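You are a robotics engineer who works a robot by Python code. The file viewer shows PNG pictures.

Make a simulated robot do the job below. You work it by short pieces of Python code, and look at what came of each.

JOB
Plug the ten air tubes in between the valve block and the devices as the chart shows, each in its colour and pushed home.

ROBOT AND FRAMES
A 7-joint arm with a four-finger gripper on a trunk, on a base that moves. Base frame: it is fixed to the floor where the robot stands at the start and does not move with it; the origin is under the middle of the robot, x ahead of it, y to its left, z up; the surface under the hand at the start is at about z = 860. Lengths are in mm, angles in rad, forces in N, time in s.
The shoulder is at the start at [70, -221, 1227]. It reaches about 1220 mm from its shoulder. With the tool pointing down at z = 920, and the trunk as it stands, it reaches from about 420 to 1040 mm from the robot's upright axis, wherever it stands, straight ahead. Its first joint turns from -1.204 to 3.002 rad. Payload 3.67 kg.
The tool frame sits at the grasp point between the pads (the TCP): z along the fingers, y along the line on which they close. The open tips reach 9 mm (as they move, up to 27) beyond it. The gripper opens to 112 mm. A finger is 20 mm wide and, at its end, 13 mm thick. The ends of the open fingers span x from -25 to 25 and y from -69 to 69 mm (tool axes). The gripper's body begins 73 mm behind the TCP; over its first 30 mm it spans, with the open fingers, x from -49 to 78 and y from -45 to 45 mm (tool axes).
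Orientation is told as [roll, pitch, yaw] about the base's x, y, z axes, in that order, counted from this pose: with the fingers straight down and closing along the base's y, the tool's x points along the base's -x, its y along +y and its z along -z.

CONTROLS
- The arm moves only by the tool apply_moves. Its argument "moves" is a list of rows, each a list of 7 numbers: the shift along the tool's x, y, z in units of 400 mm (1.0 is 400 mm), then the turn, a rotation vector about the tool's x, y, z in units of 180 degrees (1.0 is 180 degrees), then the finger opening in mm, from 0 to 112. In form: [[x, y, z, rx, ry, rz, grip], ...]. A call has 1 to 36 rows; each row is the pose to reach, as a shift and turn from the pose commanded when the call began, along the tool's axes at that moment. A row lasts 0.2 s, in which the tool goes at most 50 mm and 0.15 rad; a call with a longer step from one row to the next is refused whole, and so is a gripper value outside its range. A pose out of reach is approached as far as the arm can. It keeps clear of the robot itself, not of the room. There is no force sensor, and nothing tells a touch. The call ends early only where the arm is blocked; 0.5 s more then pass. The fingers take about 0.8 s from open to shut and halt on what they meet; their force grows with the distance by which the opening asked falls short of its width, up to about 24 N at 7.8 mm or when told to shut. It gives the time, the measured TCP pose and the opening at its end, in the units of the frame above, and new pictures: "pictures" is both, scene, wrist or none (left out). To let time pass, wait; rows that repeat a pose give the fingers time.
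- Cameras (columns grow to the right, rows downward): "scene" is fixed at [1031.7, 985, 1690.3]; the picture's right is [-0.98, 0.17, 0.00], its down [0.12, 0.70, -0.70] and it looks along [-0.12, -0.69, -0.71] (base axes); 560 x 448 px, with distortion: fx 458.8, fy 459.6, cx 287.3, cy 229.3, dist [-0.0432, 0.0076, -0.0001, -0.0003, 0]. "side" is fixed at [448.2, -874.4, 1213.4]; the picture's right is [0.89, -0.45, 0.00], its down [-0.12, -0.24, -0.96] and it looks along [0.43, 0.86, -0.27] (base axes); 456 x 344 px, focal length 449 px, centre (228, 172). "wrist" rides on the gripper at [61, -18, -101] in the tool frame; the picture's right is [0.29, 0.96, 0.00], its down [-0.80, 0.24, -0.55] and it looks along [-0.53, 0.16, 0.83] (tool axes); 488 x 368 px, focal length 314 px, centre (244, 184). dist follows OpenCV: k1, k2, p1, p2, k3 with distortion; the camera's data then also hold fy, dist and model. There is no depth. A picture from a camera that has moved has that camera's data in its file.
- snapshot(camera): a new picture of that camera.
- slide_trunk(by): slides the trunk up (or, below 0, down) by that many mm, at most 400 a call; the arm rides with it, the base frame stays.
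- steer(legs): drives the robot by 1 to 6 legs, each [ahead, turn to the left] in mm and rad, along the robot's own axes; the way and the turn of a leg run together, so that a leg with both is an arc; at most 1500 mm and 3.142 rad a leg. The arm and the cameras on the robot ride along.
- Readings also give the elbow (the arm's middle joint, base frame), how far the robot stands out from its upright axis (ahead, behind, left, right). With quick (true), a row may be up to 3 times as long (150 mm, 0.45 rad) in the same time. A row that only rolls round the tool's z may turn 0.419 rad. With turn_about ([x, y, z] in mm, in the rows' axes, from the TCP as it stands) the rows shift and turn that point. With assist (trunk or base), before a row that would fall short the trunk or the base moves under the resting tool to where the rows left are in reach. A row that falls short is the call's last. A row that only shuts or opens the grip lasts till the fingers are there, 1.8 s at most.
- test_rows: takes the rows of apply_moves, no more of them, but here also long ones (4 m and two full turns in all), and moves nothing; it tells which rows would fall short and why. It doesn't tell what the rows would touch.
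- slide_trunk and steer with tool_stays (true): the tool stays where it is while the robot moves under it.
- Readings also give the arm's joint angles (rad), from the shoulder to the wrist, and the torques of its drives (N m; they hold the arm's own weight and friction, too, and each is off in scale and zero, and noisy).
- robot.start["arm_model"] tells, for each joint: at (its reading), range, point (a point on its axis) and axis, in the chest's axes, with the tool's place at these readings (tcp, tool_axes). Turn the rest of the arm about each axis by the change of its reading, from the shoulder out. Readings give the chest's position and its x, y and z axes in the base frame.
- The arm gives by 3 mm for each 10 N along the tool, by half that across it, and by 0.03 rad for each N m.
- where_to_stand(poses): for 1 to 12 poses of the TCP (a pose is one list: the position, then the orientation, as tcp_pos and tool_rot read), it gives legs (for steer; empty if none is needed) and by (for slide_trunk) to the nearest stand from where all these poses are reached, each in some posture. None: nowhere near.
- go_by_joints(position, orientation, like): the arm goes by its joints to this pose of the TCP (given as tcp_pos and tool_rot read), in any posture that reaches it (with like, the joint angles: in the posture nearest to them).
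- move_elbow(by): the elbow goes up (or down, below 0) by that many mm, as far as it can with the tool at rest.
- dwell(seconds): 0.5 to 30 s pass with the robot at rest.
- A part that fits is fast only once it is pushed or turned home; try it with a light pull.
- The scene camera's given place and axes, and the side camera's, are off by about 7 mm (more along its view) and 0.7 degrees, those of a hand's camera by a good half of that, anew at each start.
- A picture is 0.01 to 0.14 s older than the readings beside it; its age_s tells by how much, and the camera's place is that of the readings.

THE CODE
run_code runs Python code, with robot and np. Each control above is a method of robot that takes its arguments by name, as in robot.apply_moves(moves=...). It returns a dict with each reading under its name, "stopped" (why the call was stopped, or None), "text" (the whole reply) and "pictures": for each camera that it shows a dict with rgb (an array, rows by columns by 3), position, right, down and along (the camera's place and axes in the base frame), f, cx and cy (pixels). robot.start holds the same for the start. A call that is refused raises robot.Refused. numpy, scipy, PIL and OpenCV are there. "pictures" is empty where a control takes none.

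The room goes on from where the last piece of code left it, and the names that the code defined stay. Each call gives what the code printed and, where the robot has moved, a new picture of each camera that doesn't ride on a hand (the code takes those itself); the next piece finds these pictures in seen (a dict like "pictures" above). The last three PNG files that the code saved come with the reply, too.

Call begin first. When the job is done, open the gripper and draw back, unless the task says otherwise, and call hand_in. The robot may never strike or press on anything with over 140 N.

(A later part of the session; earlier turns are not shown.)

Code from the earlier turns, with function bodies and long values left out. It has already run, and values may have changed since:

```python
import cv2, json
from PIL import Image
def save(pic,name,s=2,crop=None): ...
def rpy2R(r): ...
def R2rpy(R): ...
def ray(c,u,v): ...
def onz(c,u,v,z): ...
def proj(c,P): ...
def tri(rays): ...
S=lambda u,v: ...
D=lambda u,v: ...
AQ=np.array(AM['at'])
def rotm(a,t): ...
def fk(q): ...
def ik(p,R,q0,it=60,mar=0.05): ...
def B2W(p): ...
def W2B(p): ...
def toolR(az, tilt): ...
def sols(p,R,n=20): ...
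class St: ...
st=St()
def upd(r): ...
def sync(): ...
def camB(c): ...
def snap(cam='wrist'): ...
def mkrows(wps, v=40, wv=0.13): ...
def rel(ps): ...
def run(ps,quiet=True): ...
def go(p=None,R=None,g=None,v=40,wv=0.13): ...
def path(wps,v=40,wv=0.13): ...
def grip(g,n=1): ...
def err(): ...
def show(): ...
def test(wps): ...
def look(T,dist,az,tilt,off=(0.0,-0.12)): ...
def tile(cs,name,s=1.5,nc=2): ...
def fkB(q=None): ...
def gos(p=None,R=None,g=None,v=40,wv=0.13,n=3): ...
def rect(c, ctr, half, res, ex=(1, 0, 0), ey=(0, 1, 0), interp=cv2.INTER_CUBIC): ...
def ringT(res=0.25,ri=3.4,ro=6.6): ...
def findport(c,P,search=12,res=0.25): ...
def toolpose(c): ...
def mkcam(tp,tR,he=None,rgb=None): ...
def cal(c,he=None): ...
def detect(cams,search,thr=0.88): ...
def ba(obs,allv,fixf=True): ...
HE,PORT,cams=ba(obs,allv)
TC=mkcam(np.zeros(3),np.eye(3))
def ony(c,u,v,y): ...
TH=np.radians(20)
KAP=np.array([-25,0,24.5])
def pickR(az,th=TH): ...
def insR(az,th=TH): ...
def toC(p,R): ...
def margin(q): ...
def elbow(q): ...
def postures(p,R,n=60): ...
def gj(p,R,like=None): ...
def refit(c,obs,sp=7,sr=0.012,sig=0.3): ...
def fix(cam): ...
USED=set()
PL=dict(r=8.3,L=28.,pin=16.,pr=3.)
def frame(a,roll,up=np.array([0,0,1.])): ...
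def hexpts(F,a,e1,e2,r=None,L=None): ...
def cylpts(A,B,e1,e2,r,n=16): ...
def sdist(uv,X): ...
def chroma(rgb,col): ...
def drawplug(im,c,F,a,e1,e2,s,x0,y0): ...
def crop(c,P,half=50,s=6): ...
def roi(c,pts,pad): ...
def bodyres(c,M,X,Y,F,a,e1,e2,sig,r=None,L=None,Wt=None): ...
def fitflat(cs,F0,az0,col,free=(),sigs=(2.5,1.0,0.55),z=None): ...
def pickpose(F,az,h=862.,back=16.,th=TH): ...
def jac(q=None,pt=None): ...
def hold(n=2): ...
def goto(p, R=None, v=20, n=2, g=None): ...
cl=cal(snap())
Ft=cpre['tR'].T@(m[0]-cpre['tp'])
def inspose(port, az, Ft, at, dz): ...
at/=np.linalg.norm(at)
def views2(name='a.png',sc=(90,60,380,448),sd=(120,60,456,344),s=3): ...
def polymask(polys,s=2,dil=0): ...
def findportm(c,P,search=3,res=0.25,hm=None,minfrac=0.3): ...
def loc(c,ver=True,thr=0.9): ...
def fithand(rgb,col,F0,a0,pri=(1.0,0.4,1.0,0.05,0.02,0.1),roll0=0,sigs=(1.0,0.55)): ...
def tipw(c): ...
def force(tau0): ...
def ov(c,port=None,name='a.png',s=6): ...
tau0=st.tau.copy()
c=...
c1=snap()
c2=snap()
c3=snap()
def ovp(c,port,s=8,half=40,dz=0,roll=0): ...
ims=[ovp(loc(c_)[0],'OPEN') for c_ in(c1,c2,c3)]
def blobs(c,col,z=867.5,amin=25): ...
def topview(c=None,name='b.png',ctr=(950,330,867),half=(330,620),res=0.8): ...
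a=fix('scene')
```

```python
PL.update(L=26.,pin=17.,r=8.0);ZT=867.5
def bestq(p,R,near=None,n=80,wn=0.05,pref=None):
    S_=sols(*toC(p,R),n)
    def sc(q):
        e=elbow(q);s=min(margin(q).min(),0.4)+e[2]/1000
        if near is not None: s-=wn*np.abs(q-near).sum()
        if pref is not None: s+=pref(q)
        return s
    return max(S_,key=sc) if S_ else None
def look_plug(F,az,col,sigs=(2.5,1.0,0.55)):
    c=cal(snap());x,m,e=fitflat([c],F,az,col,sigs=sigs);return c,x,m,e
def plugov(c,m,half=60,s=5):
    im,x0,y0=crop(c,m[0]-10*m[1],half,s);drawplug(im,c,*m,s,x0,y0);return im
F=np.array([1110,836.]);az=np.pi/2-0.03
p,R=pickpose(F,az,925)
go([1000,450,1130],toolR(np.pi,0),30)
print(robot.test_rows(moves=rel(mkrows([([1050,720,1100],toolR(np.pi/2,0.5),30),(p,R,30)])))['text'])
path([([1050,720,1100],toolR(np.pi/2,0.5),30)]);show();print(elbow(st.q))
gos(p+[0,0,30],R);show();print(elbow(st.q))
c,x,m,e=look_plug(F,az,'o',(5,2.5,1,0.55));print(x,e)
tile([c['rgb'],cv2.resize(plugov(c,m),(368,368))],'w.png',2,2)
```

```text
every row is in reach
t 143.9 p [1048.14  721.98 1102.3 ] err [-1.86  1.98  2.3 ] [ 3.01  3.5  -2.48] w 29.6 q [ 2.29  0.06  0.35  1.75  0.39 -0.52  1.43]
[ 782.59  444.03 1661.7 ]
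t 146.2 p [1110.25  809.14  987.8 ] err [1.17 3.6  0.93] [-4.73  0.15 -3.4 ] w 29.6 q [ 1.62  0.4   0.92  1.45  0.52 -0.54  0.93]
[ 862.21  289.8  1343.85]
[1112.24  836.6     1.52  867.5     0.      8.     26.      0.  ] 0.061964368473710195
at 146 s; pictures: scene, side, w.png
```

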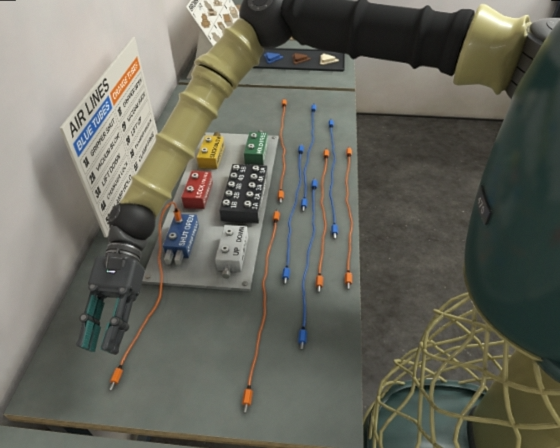

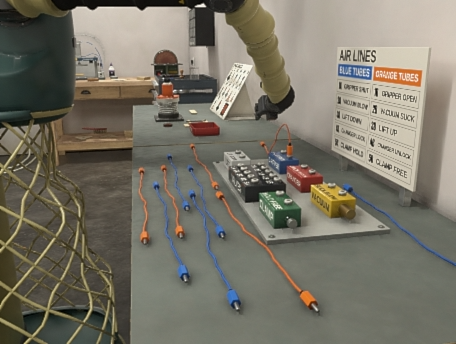

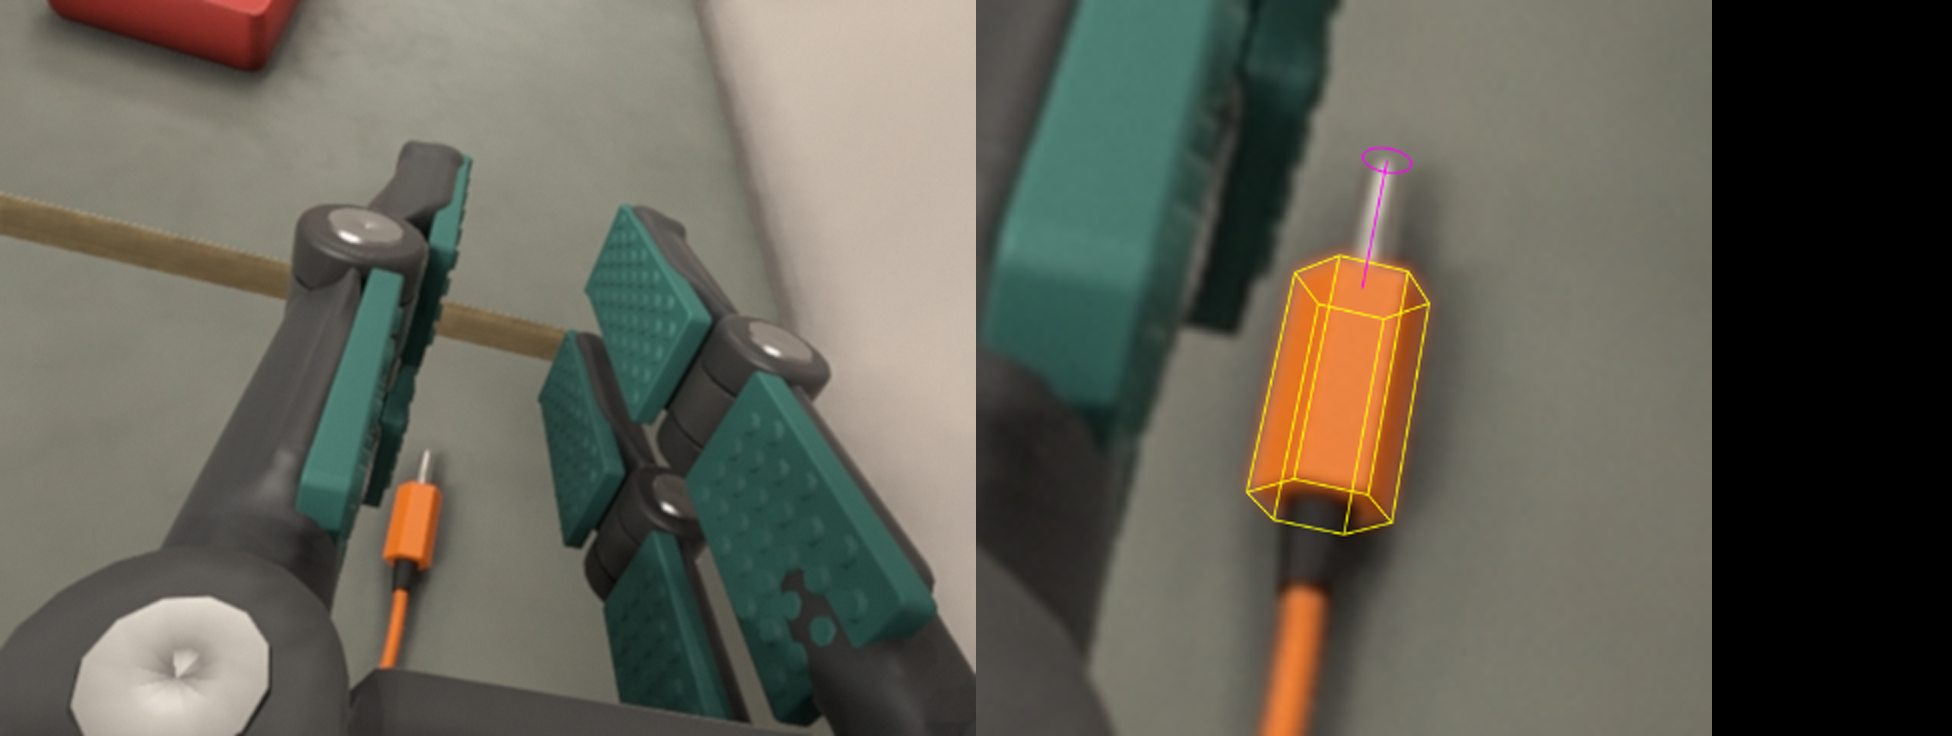

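```python
def descend(x,col,th=TH,back=15.,hs=(885,868),zt=None):
    zt=ZT if zt is None else zt;dzt=zt-ZT
    for h in hs:
        p,R=pickpose(x[:2],x[2],h+dzt,back,th)
        if not goto(p,R,v=15,n=2): return None
        c=cal(snap());x,m,e=fitflat([c],x[:2],x[2],col,z=zt);print('  h',h,x[:3],'e %.2f'%e,'in tool',c['tR'].T@(m[0]-c['tp']))
    tau0=st.tau.copy();offs=[(c['tp']-st.P)[2]]
    for k in range(3):
        p,R=pickpose(x[:2],x[2],862.8+dzt,back,th)
        d=p-c['tp'];d[2]=p[2]-np.mean(offs)-st.P[2]
        if k and np.abs(d).max()<0.9: break
        gos(st.P+d,v=5,n=2);c=cal(snap());offs.append((c['tp']-st.P)[2])
        x,m,e=fitflat([c],x[:2],x[2],col,sigs=(1.0,0.55),z=zt)
        dt=st.tau-tau0;print('  low K',(c['tp']+c['tR']@KAP)[2].round(1),x[:3],'e %.2f'%e,'in tool',c['tR'].T@(m[0]-c['tp']),'dt',dt[4:6])
        if np.abs(dt[4:6]).max()>0.45: gos(st.P+[0,0,1.5],n=2);c=cal(snap());x,m,e=fitflat([c],x[:2],x[2],col,sigs=(1.0,0.55),z=zt);print('  touched, rose');break
    return c,x,m
def boot(rgb):
    # row profile through the boot: picture patch for comparing in-hand pictures
    return rgb[140:250,205:285]
def grasp(c,m,lift=25):
    global Ft,at,GR
    Ft=c['tR'].T@(m[0]-c['tp']);at=c['tR'].T@m[1];print('  Ft',Ft,at);Ft[1]=0;at[1]=0;at/=np.linalg.norm(at)
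    grip(0);hold(1);gos(st.P+[0,0,lift],v=10,n=1);GR=snap();print('  width',st.w)
def handov(rgb,s=5):
    t=dict(TC,rgb=rgb);im,x0,y0=crop(t,np.array([-19,0,28.]),55,s);drawplug(im,t,Ft,*frame(at,0,np.array([1.,0,0])),s,x0,y0);return im
REF=cl['rgb'].copy()
c,x,m=descend(x,'o');im1=plugov(c,m,55)
grasp(c,m)
tile([im1,handov(GR['rgb']),handov(REF)],'a.png',1,3)
```

```text
h 885 [1111.81  836.89    1.52] e 0.05 in tool [-36.71   1.05  46.32]
  h 868 [1117.46  848.7     1.44] e 0.07 in tool [-15.33   3.39  51.78]
  low K 865.1 [1117.52  849.64    1.45] e 0.05 in tool [-16.86   2.02  39.88] dt [0.1  0.14]
  low K 862.9 [1117.34  849.74    1.45] e 0.06 in tool [-15.98   1.9   35.68] dt [0.15 0.11]
  low K 861.3 [1116.36  849.47    1.45] e 0.06 in tool [-14.02   2.4   36.55] dt [0.02 0.04]
  Ft [-14.02   2.4   36.55] [0.34 0.07 0.94]
  width 15.9
at 154 s; pictures: scene, side, a.png
```

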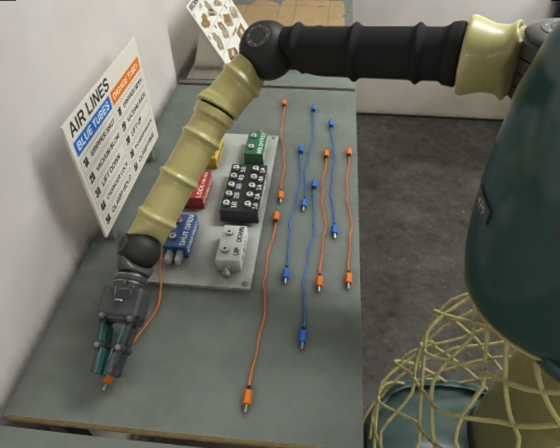

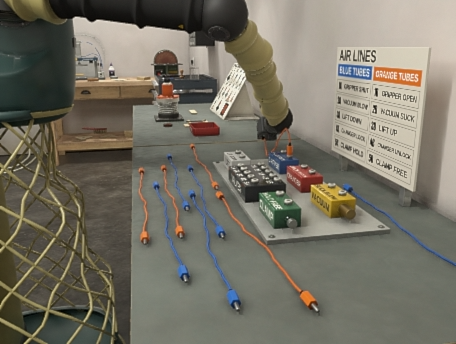

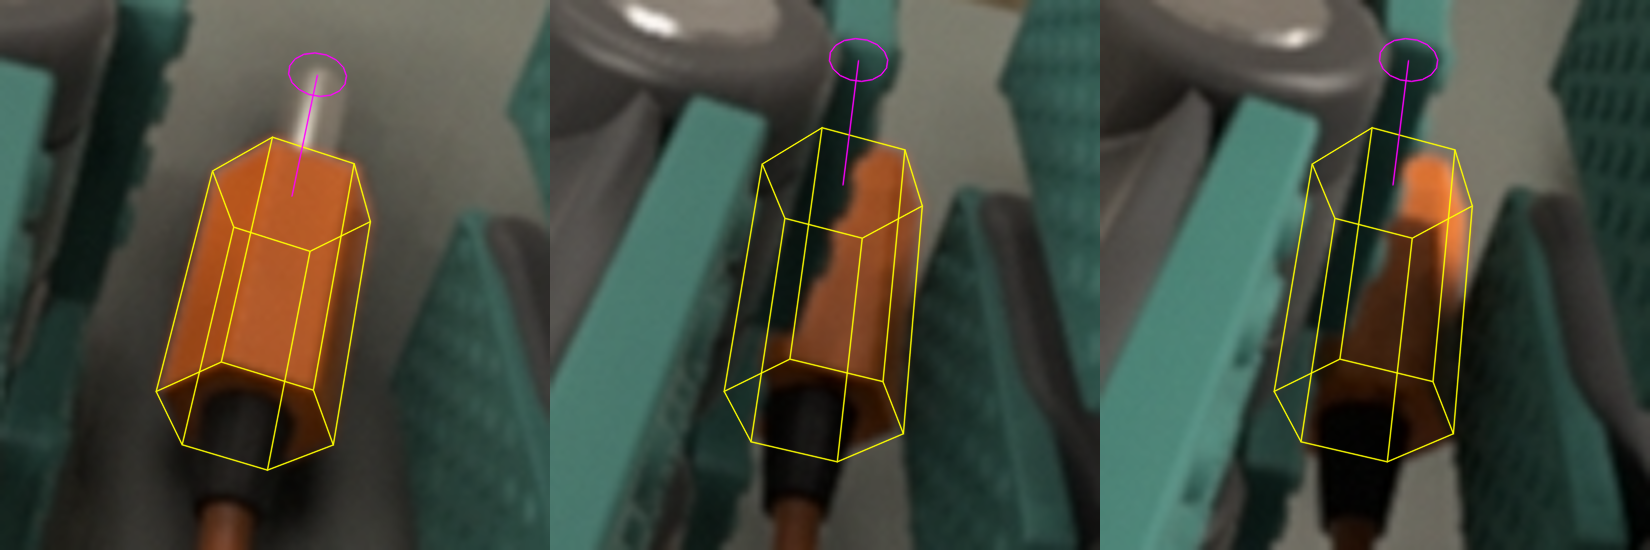

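```python
def upR(az):
    return insR(az,np.arctan2(at[0],at[2]))
def byF(F,R,g=0,v=None): 
    w=(np.array(F,float)-R@Ft,R,g); return w if v is None else w+(v,)
def Fnow(): return st.P+st.Q@Ft
wps=[byF([1090,790,980],st.Q),byF([1040,680,1020],upR(np.pi/2)),byF([990,560,1030],upR(np.pi*0.75)),byF(PORT['1B']+[0,0,17+60],upR(np.pi))]
print(robot.test_rows(moves=rel(mkrows(wps,45,0.14)))['text'])
path(wps,v=25,wv=0.12);hold(3);show();print(elbow(st.q))
c,o=loc(snap());save(c,'w.png',2);views2();
```

```text
every row is in reach
t 164.1 p [ 949.82  370.52 1026.8 ] err [0.23 1.69 2.06] [-0.94 -0.63  1.46] w 15.9 q [ 2.41  0.45  0.06  2.19 -2.12 -0.31  1.77]
[ 710.21  238.12 1669.3 ]
  loc DOWN(-0.5,-0.4|1.0) UNLOCK(-0.7,0.2|1.0) LOCK(-0.8,0.1|0.7) 4B(-0.3,0.1|0.7) 3B(-0.4,0.1|1.0) 2B(-0.4,-0.0|1.0) 1B(-0.5,-0.1|1.0) corr [0.21 0.02 0.4 ] res 0.17
at 164 s; pictures: scene, side, w.png
```

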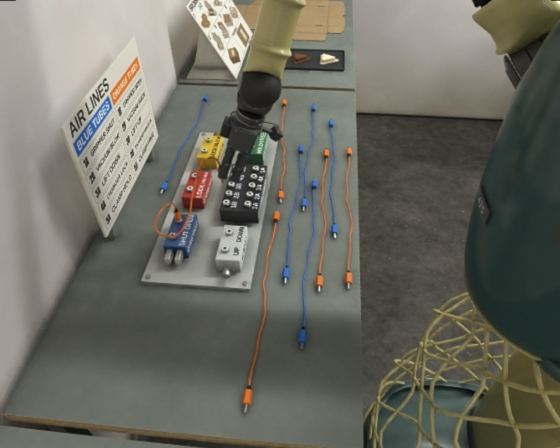

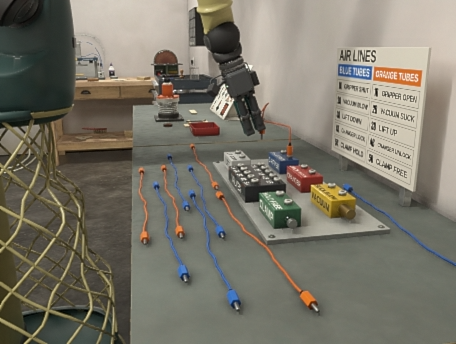

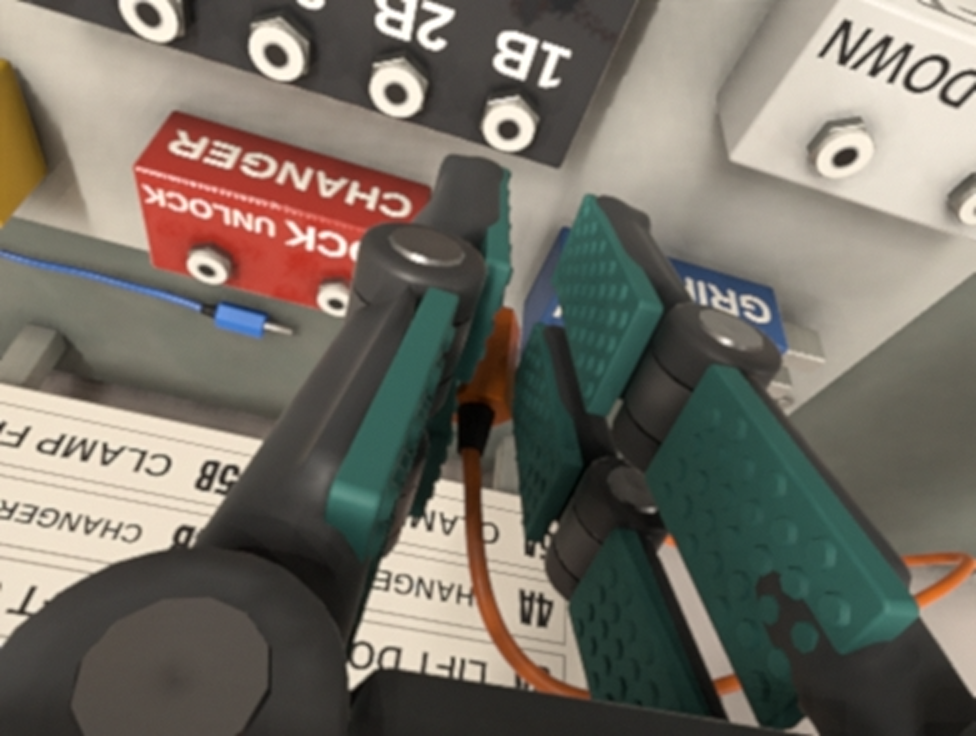

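```python
def align(port,dzs=(25,10,4),off=(0,0),tol=0.6):
    T=PORT[port]+np.r_[off,0]
    c,o=loc(snap(),False)
    for dz in dzs:
        if not gos(st.P+T+[0,0,dz]-tipw(c),v=10,n=2): return None
        c,o=loc(snap(),False)
    for k in range(4):
        e=tipw(c)-T
        if np.hypot(*e[:2])<tol: break
        gos(st.P-np.r_[0.7*e[:2],0],n=2);c,o=loc(snap(),False)
    print('  aligned',tipw(c)-PORT[port],'ports seen',len(o),'axis',c['tR']@at)
    return c
def push(port,c,off=(0,0),fmax=19):
    global tau0
    tau0=st.tau.copy();T=PORT[port]+np.r_[off,0];log=[]
    for k in range(24):
        e=tipw(c)-T
        gos(st.P+np.r_[-0.6*e[:2]*(e[2]>-0.5),-2.0],n=2 if e[2]>-2 else 1)
        c,o=loc(snap(),False);f=force(tau0);e=tipw(c)-PORT[port];log.append(f'{e[2]:.1f}:{f[2]:.0f}')
        if e[2]>-4.5 and f[2]>5: print('  RESISTS AT THE MOUTH',e,f,log);return c,False
        if abs(st.w-GR['w'])>1: print('  WIDTH CHANGED',st.w,log);return c,False
        if (e[2]<-16.3 and f[2]>12.5) or f[2]>fmax or e[2]<-21: break
    print('  push',' '.join(log),'end',e,f);return c,e[2]<-15.5
def pulltest(port):
    log=[];f=force(tau0);ok=False
    for k in range(12):
        gos(st.P+np.r_[0,0,3 if f[2]>6 else 1.5],n=2)
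        c,o=loc(snap(),False);f=force(tau0);e=tipw(c)-PORT[port];log.append(f'{e[2]:.1f}:{f[2]:.0f}')
        if e[2]>-14: break
        if f[2]<-5.5: ok=True;break
    print('  pull',' '.join(log),'end',e,'HOLDS' if ok else 'NOT HELD')
    gos(st.P+[0,0,-2.5],n=1);return ok
def release(port,g=24):
    grip(g);c1=loc(snap(),False)[0];USED.add(port);SEAT[port]=c1
    gos(st.P-st.Q[:,2]*30+[0,0,6],v=10,n=0);return c1
SEAT={}
c=align('1B');ia=ov(c,'1B',None,4)
c,ok=push('1B',c);ib=ov(c,'1B',None,4)
tile([ia,ib],'a.png',1,2)
```

```text
aligned [ 0.38 -0.41  4.  ] ports seen 7 axis [-0.  0. -1.]
  push 1.8:-0 -0.2:-0 -0.8:2 -4.1:-0 -4.6:2 -5.7:2 -9.0:1 -10.0:3 -10.7:5 -11.8:9 -14.2:7 -16.0:8 -16.0:9 -16.1:14 -18.5:15 end [ -0.3   -0.03 -18.47] [-0.57 -1.83 15.27]
at 177 s; pictures: scene, side, a.png
```

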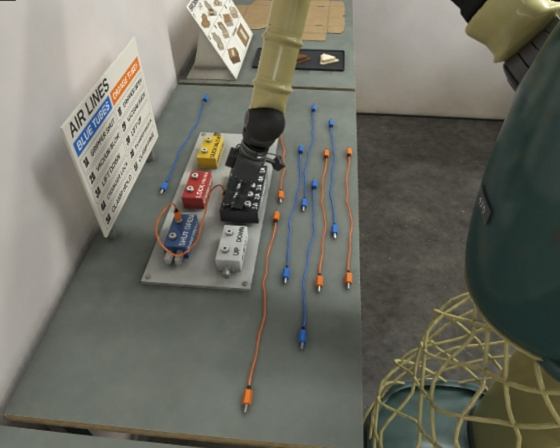

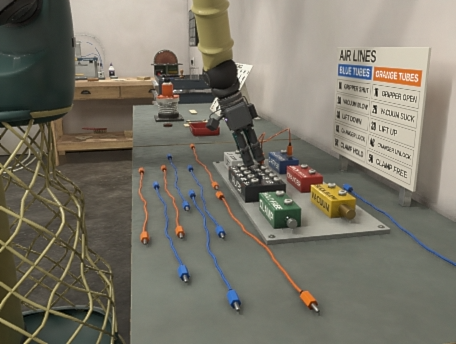

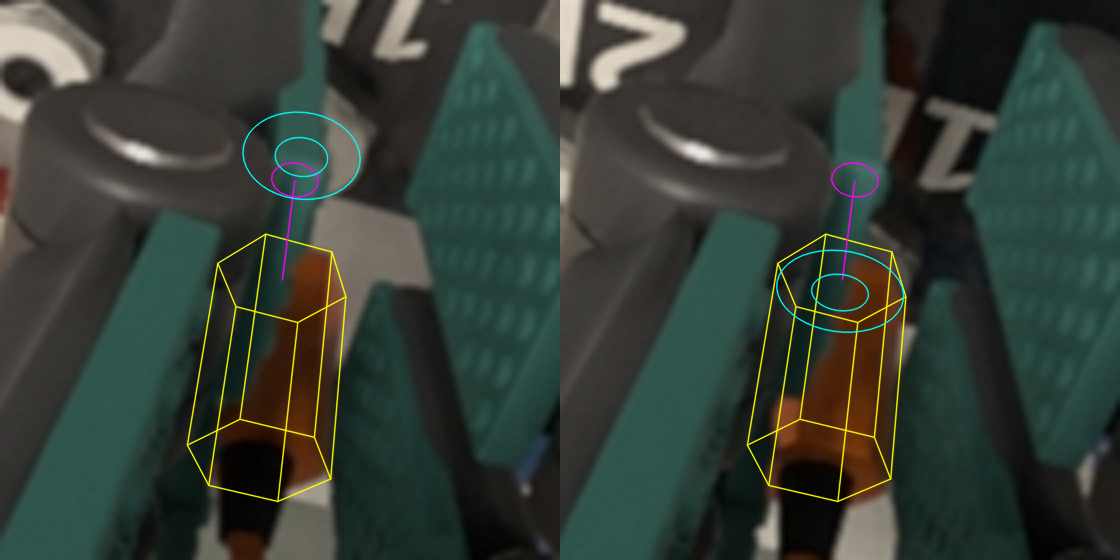

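```python
if pulltest('1B'):
    c1=release('1B');gos(st.P+[-10,0,60],v=20);c3=loc(snap())[0]
    tile([ovp(c1,'1B',6,roll=np.pi/2),ovp(c3,'1B',6,roll=np.pi/2),ovp(c3,'OPEN',6)],'a.png',1,3)
    go([880,330,1150],toolR(np.pi,0));views2('b.png');
```

```text
pull -18.6:8 -18.6:3 -18.6:-1 -18.6:-3 -18.6:-5 -18.5:-10 end [ -1.01  -0.05 -18.51] HOLDS
  loc DOWN(0.0,-0.4|1.0) UP(0.0,-0.5|1.0) UNLOCK(-0.0,-0.6|1.0) 5B(-0.1,-0.4|1.0) 4B(-0.1,-0.5|1.0) 3B(-0.1,-0.4|1.0) 2B(-0.0,-0.4|1.0) 1A(0.1,-0.4|0.6) corr [0.05 0.39 0.01] res 0.20
at 189 s; pictures: scene, side, a.png
```

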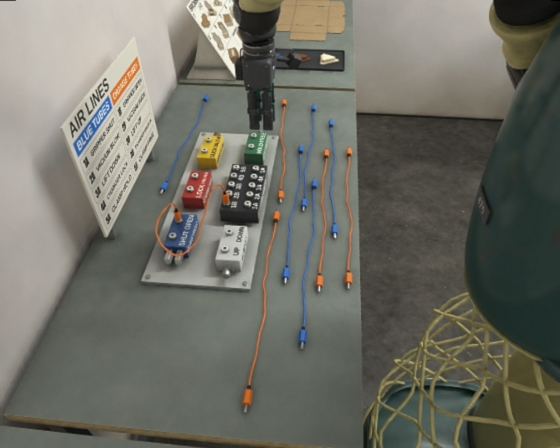

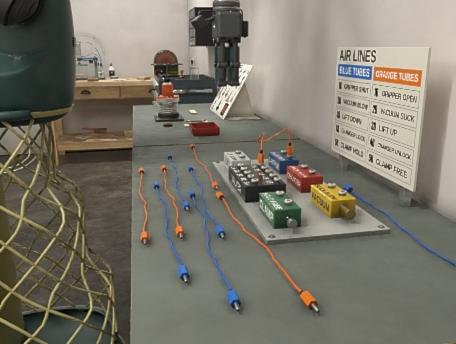

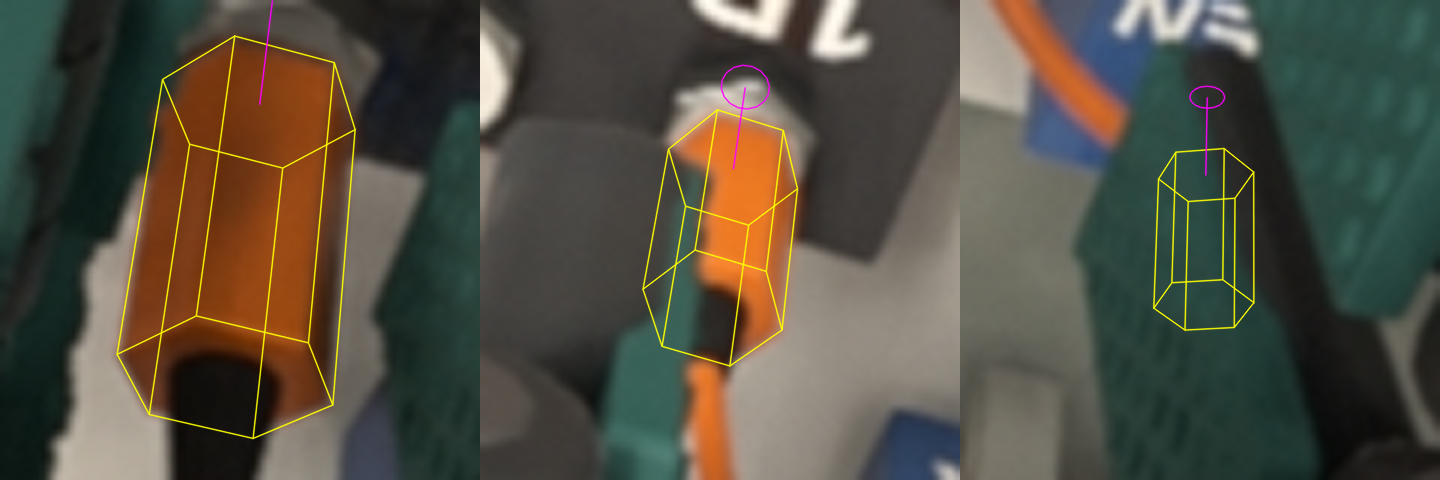

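```python
def views2(name='b.png',sc=(110,70,370,420),sd=(130,90,456,344),s=3):
    a=fix('scene');b=fix('side');tile([a['rgb'][sc[1]:sc[3],sc[0]:sc[2]],b['rgb'][sd[1]:sd[3],sd[0]:sd[2]]],name,s,2);return a,b
def chk(wps):
    ps=mkrows(wps,150,0.4)[:36]
    t=robot.test_rows(moves=rel(ps))['text']
    if 'every row' not in t: print('TEST:',t);return False
    return True
def home(p=(880,330,1150),az=np.pi):
    p=np.array(p,float);R=toolR(az,0);q,ok=ik(*toC(p,R),AQ)
    gj(p,R,q)
def hover(F,az,col,via=(),h=925,g=28,th=TH):
    p,R=pickpose(F,az,h,15,th)
    wps=[(w[0],w[1],g) for w in via]+[(p,R,g)]
    if not chk(wps+[(p-[0,0,h-862],R,g)]): return None
    if not path(wps,v=35): return None
    hold(2);show();print('  elbow',elbow(st.q))
    c,x,m,e=look_plug(F,az,col,(4,2,1,0.55));print('  hover fit',x[:3],'e %.2f'%e)
    tile([c['rgb'],cv2.resize(plugov(c,m),(368,368))],'w.png',1.8,2)
    return x
home();show()
F=np.array([1174,277.]);az=np.pi/2
x=hover(F,az,'b',[([1080,230,1130],toolR(np.pi/2,0.5)),(np.array([1150,250,1030]),pickR(az))])
```

```text
t 193.7 p [ 879.82  328.9  1150.5 ] err [-0.18 -1.1   0.5 ] [3.  3.  2.8] w 23.7 q [ 2.67  0.16 -0.21  2.18 -0.1  -0.47 -0.17]
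t 199.8 p [1174.68  249.11  958.3 ] err [0.68 1.59 1.43] [ 2.27  0.34 -3.46] w 27.7 q [ 1.6   0.55  0.15  0.74  0.84 -1.62  0.78]
  elbow [ 819.55  197.48 1317.92]
  hover fit [1175.61  278.35    1.55] e 0.07
at 200 s; pictures: scene, side, w.png
```

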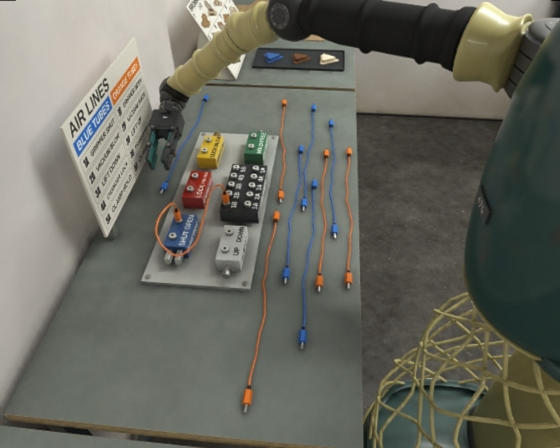

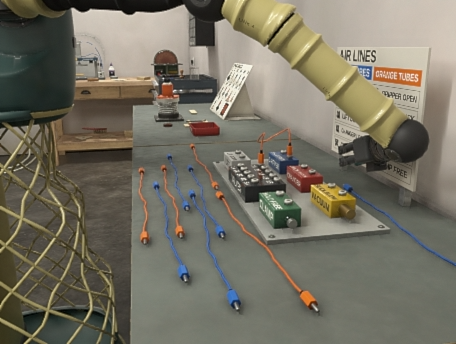

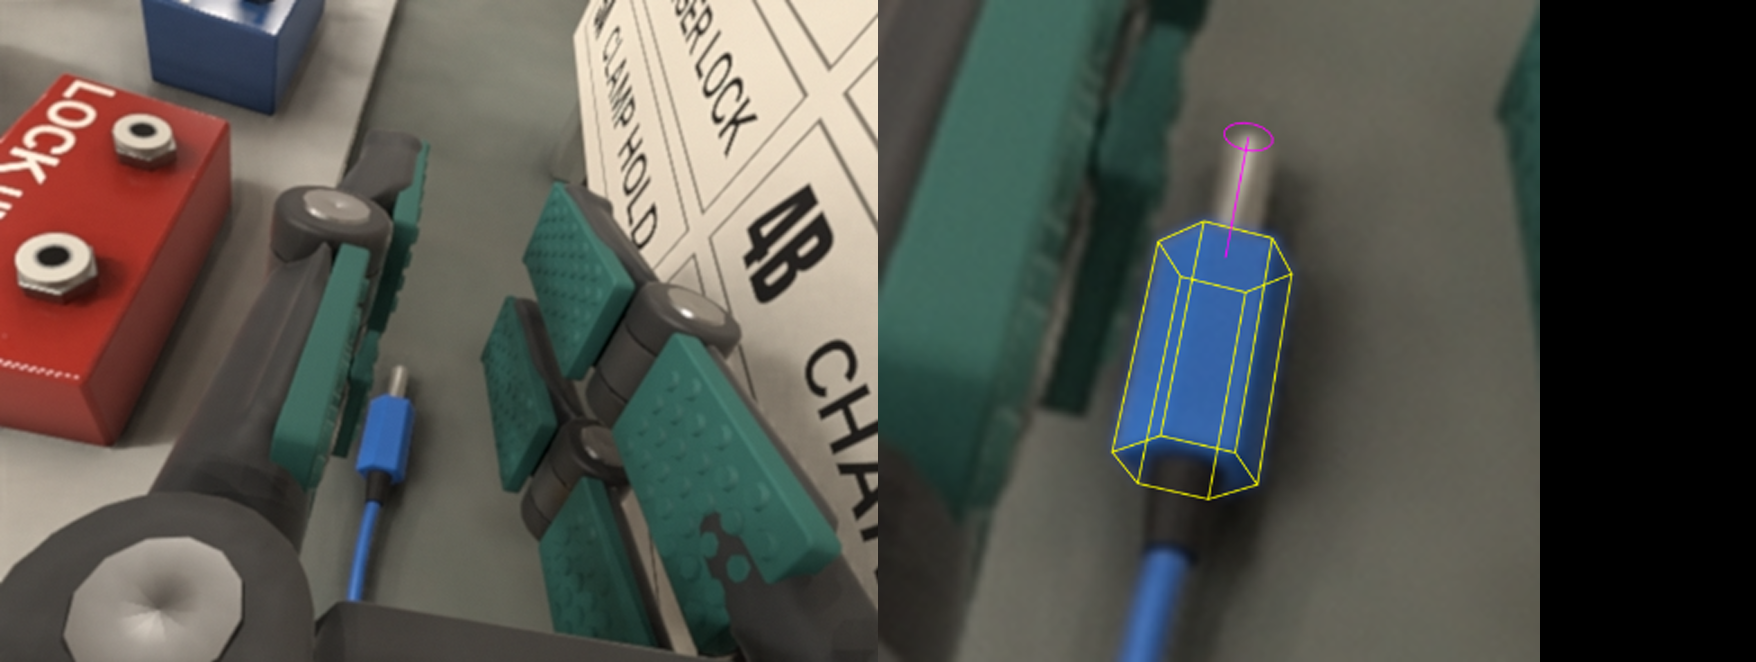

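```python
def pick(x,col,**k):
    r=descend(x,col,**k)
    if r is None: return False
    c,x,m=r;im1=plugov(c,m,55)
    yt=(c['tR'].T@(m[0]-c['tp']))
    if abs(yt[1])>4 or abs(yt[2]-37)>4: print('  NOT CENTRED',yt);Image.fromarray(im1).save('a.png');return False
    grasp(c,m)
    tile([im1,handov(GR['rgb'])],'a.png',1,2)
    return 13<st.w<17.5
ok=pick(x,'b');print(ok)
```

```text
h 885 [1175.1   277.85    1.55] e 0.06 in tool [-36.41  -0.76  45.09]
  h 868 [1175.31  278.41    1.55] e 0.07 in tool [-18.21   0.25  39.78]
  low K 862.0 [1174.64  276.46    1.56] e 0.08 in tool [-15.16  -0.27  35.37] dt [ 0.08 -0.08]
  low K 863.9 [1175.31  277.4     1.55] e 0.07 in tool [-16.02   0.56  38.3 ] dt [-0.02 -0.15]
  Ft [-16.02   0.56  38.3 ] [ 0.35 -0.01  0.94]
  width 16.1
True
at 205 s; pictures: scene, side, a.png
```

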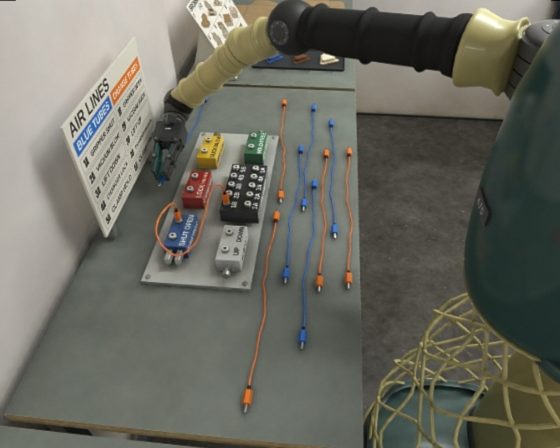

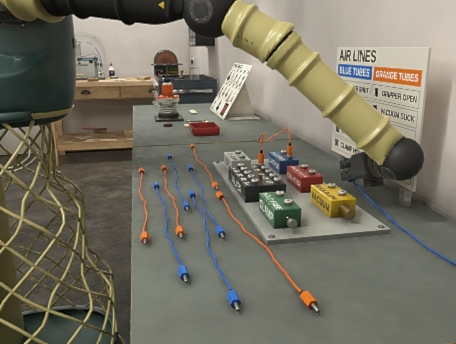

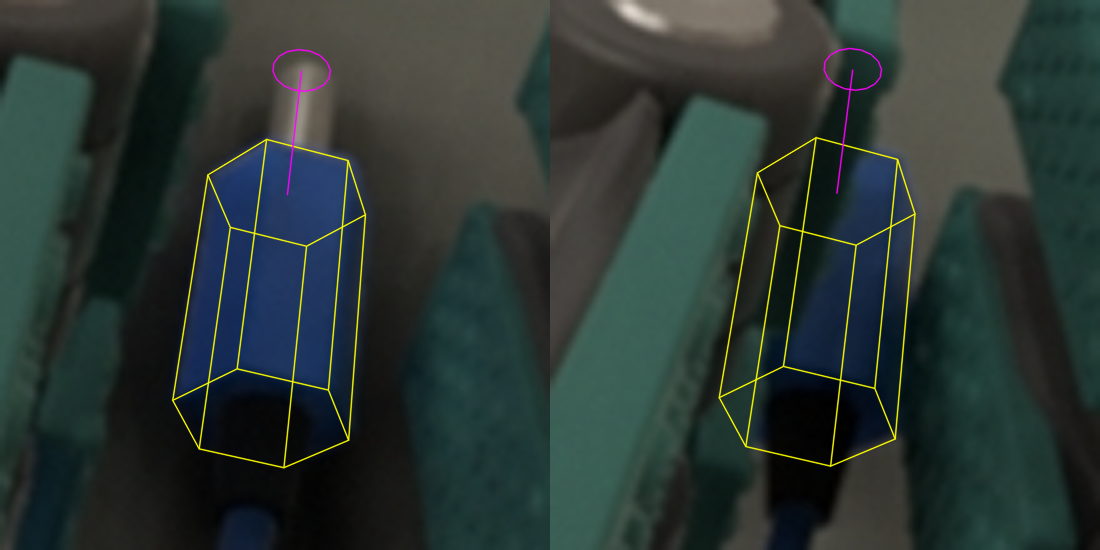

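```python
def shiftray(db):
    global Ft
    b=np.array([at[2],0,-at[0]]);d=TC['position']-Ft;d[1]=0;Ft=Ft+d*db/(d@b)
shiftray(0.6);print(Ft)
def carry(wps,v=25,wv=0.12):
    if not chk(wps): return False
    ok=path(wps,v=v,wv=wv);hold(2);show();print('  elbow',elbow(st.q))
    c,o=loc(snap());tile([c['rgb'],cv2.resize(handov(c['rgb']),(368,368))],'w.png',1.8,2);views2();return ok
carry([byF([1160,285,990],st.Q),byF([1110,300,1040],toolR(np.pi*0.6,0.4)),byF(PORT['LOCK']+[0,0,100],upR(np.pi)),byF(PORT['LOCK']+[0,0,60],upR(np.pi))])
```

```text
[-15.64   0.    37.6 ]
t 211.3 p [1051.21  322.35 1008.7 ] err [-0.38 -1.21  0.67] [3.75 0.15 0.19] w 16.1 q [ 2.3   0.25 -0.09  1.92 -0.02 -0.02 -0.24]
  elbow [ 768.59  331.26 1652.44]
  loc UNLOCK(-0.2,0.0|0.9) SHUT(0.1,0.1|0.4) corr [0.09 0.01 0.05] res 0.22
at 211 s; pictures: scene, side, w.png, b.png
```

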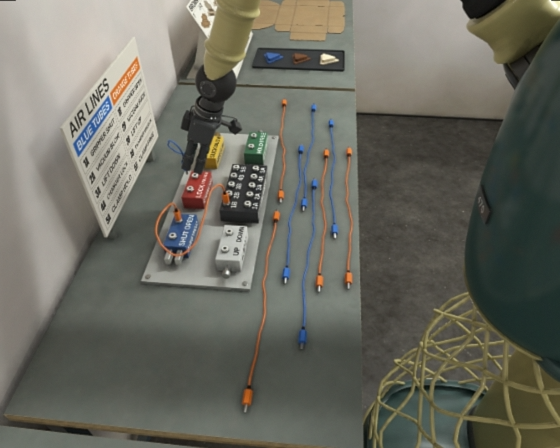

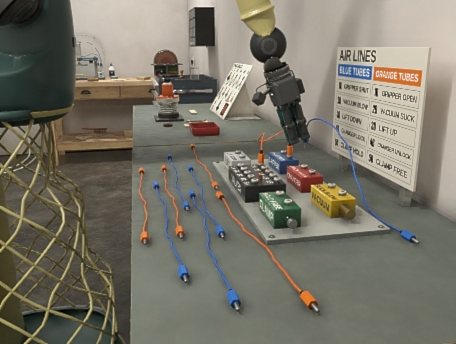

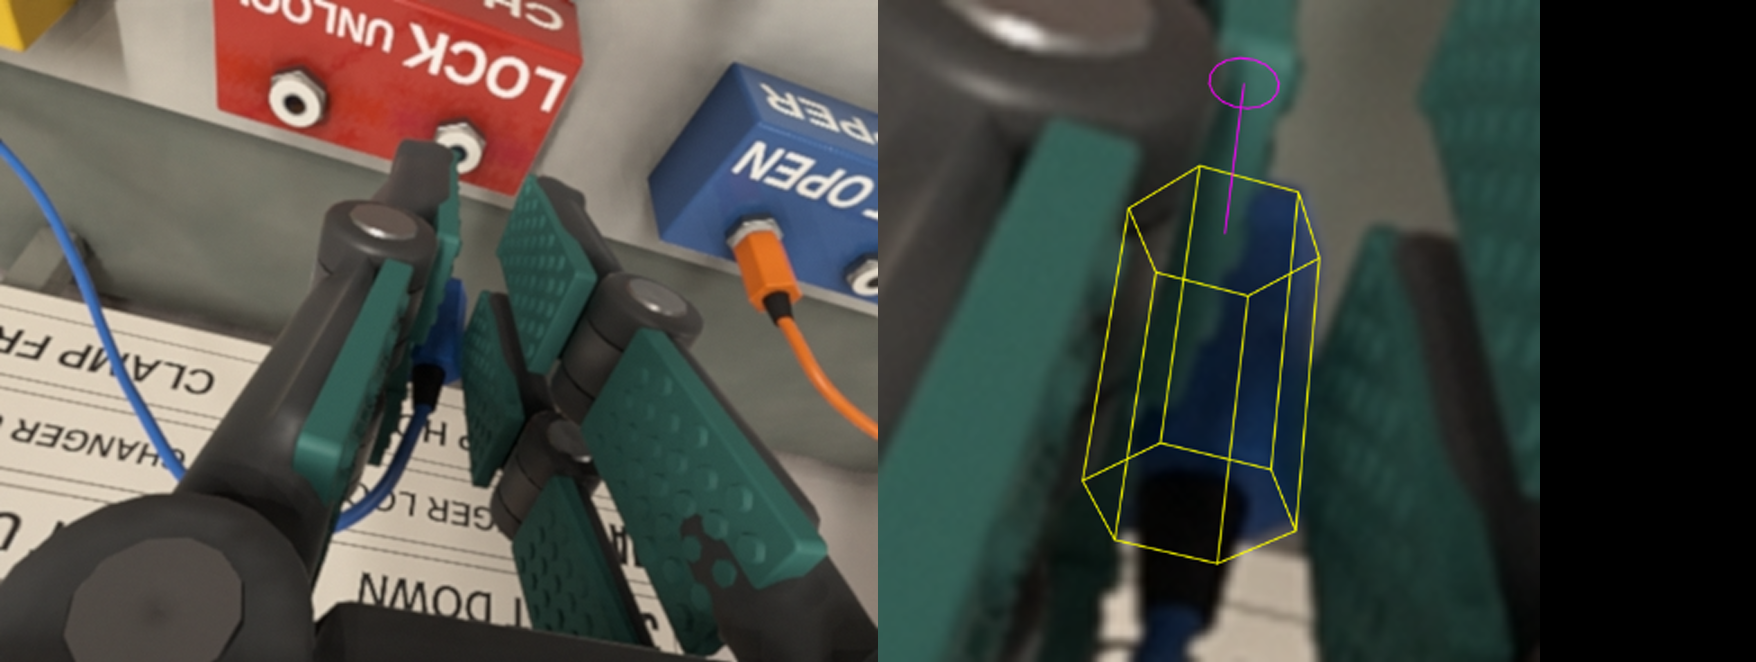

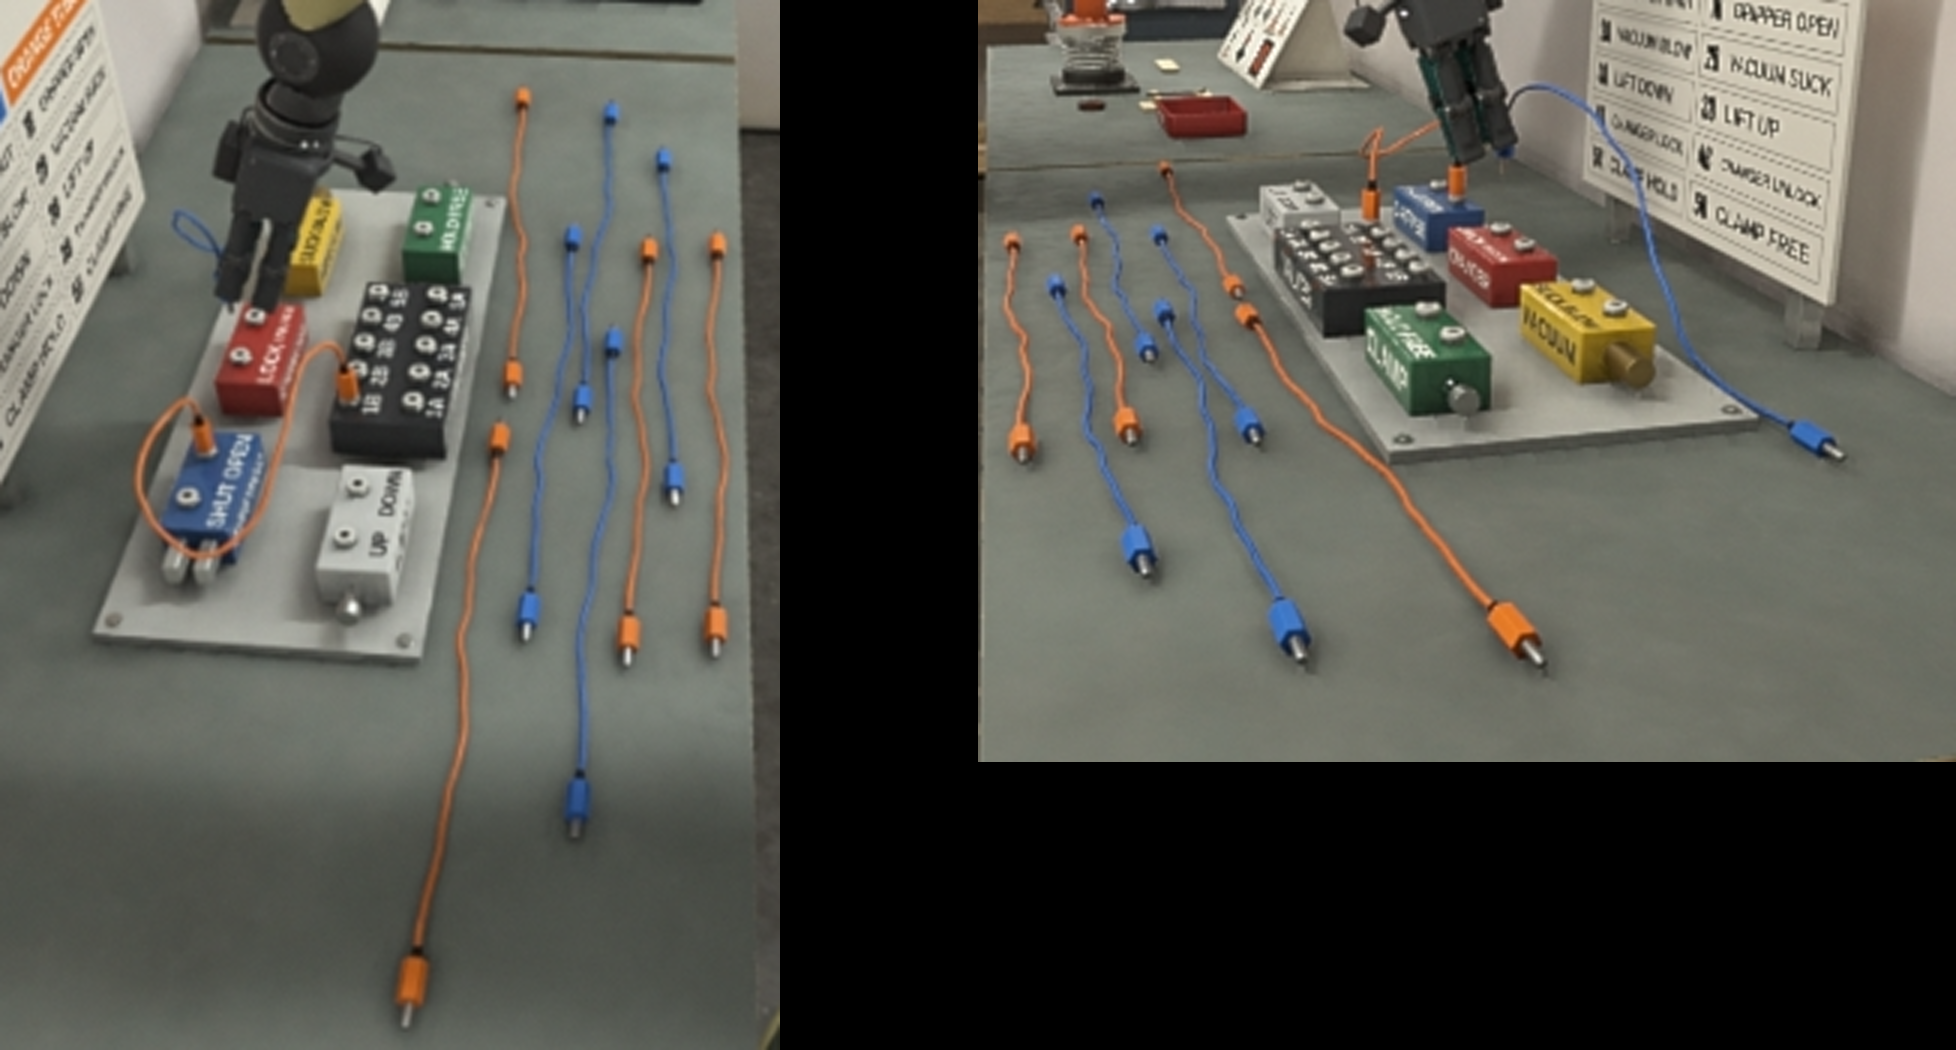

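```python
def push(port,c,off=(0,0),fmax=18):
    global tau0
    tau0=st.tau.copy();T=PORT[port]+np.r_[off,0];log=[]
    for k in range(26):
        e=tipw(c)-T
        gos(st.P+np.r_[-0.6*e[:2]*(e[2]>-0.5),-2.0 if e[2]>-14.5 else -1.5],n=2 if e[2]>-2 else 1)
        c,o=loc(snap(),False);f=force(tau0);e=tipw(c)-PORT[port];log.append(f'{e[2]:.1f}:{f[2]:.0f}')
        if e[2]>-4.5 and f[2]>5: print('  RESISTS AT THE MOUTH',e,f,log);return c,False
        if abs(st.w-GR['w'])>1: print('  WIDTH CHANGED',st.w,log);return c,False
        if (e[2]<-15.3 and f[2]>12) or f[2]>fmax or e[2]<-21: break
    print('  push',' '.join(log),'end',e,f);return c,e[2]<-15
def plug(port,off=(0,0),dzs=(25,10,4)):
    c=align(port,dzs,off)
    if c is None: return False
    ia=ov(c,port,None,4)
    c,ok=push(port,c,off);ib=ov(c,port,None,4);ims=[ia,ib]
    if ok: ok=pulltest(port)
    if ok:
        c1=release(port);ims.append(ovp(c1,port,7,roll=np.arctan2(st.Q[1,0],st.Q[0,0])+np.pi/2))
    tile(ims,'a.png',1,3);return ok
ok=plug('LOCK');print(ok)
if ok: go(st.P+[-10,0,110],v=25);home();topview()
```

```text
aligned [0.26 0.1  2.87] ports seen 1 axis [-0.  0. -1.]
  push 1.5:-1 -0.2:-1 -2.3:-2 -4.4:-1 -4.9:1 -6.3:2 -9.9:1 -11.2:3 -11.5:5 -13.1:8 -15.2:6 -17.1:6 -17.3:9 -17.2:12 -17.2:13 end [  1.3    0.09 -17.24] [ 4.12 -4.53 13.07]
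  pull -17.4:7 -17.3:4 -17.7:2 -17.4:-0 -17.4:-2 -17.3:-5 -17.0:-8 end [  0.13   0.19 -17.03] HOLDS
True
at 234 s; pictures: scene, side, a.png, b.png
```

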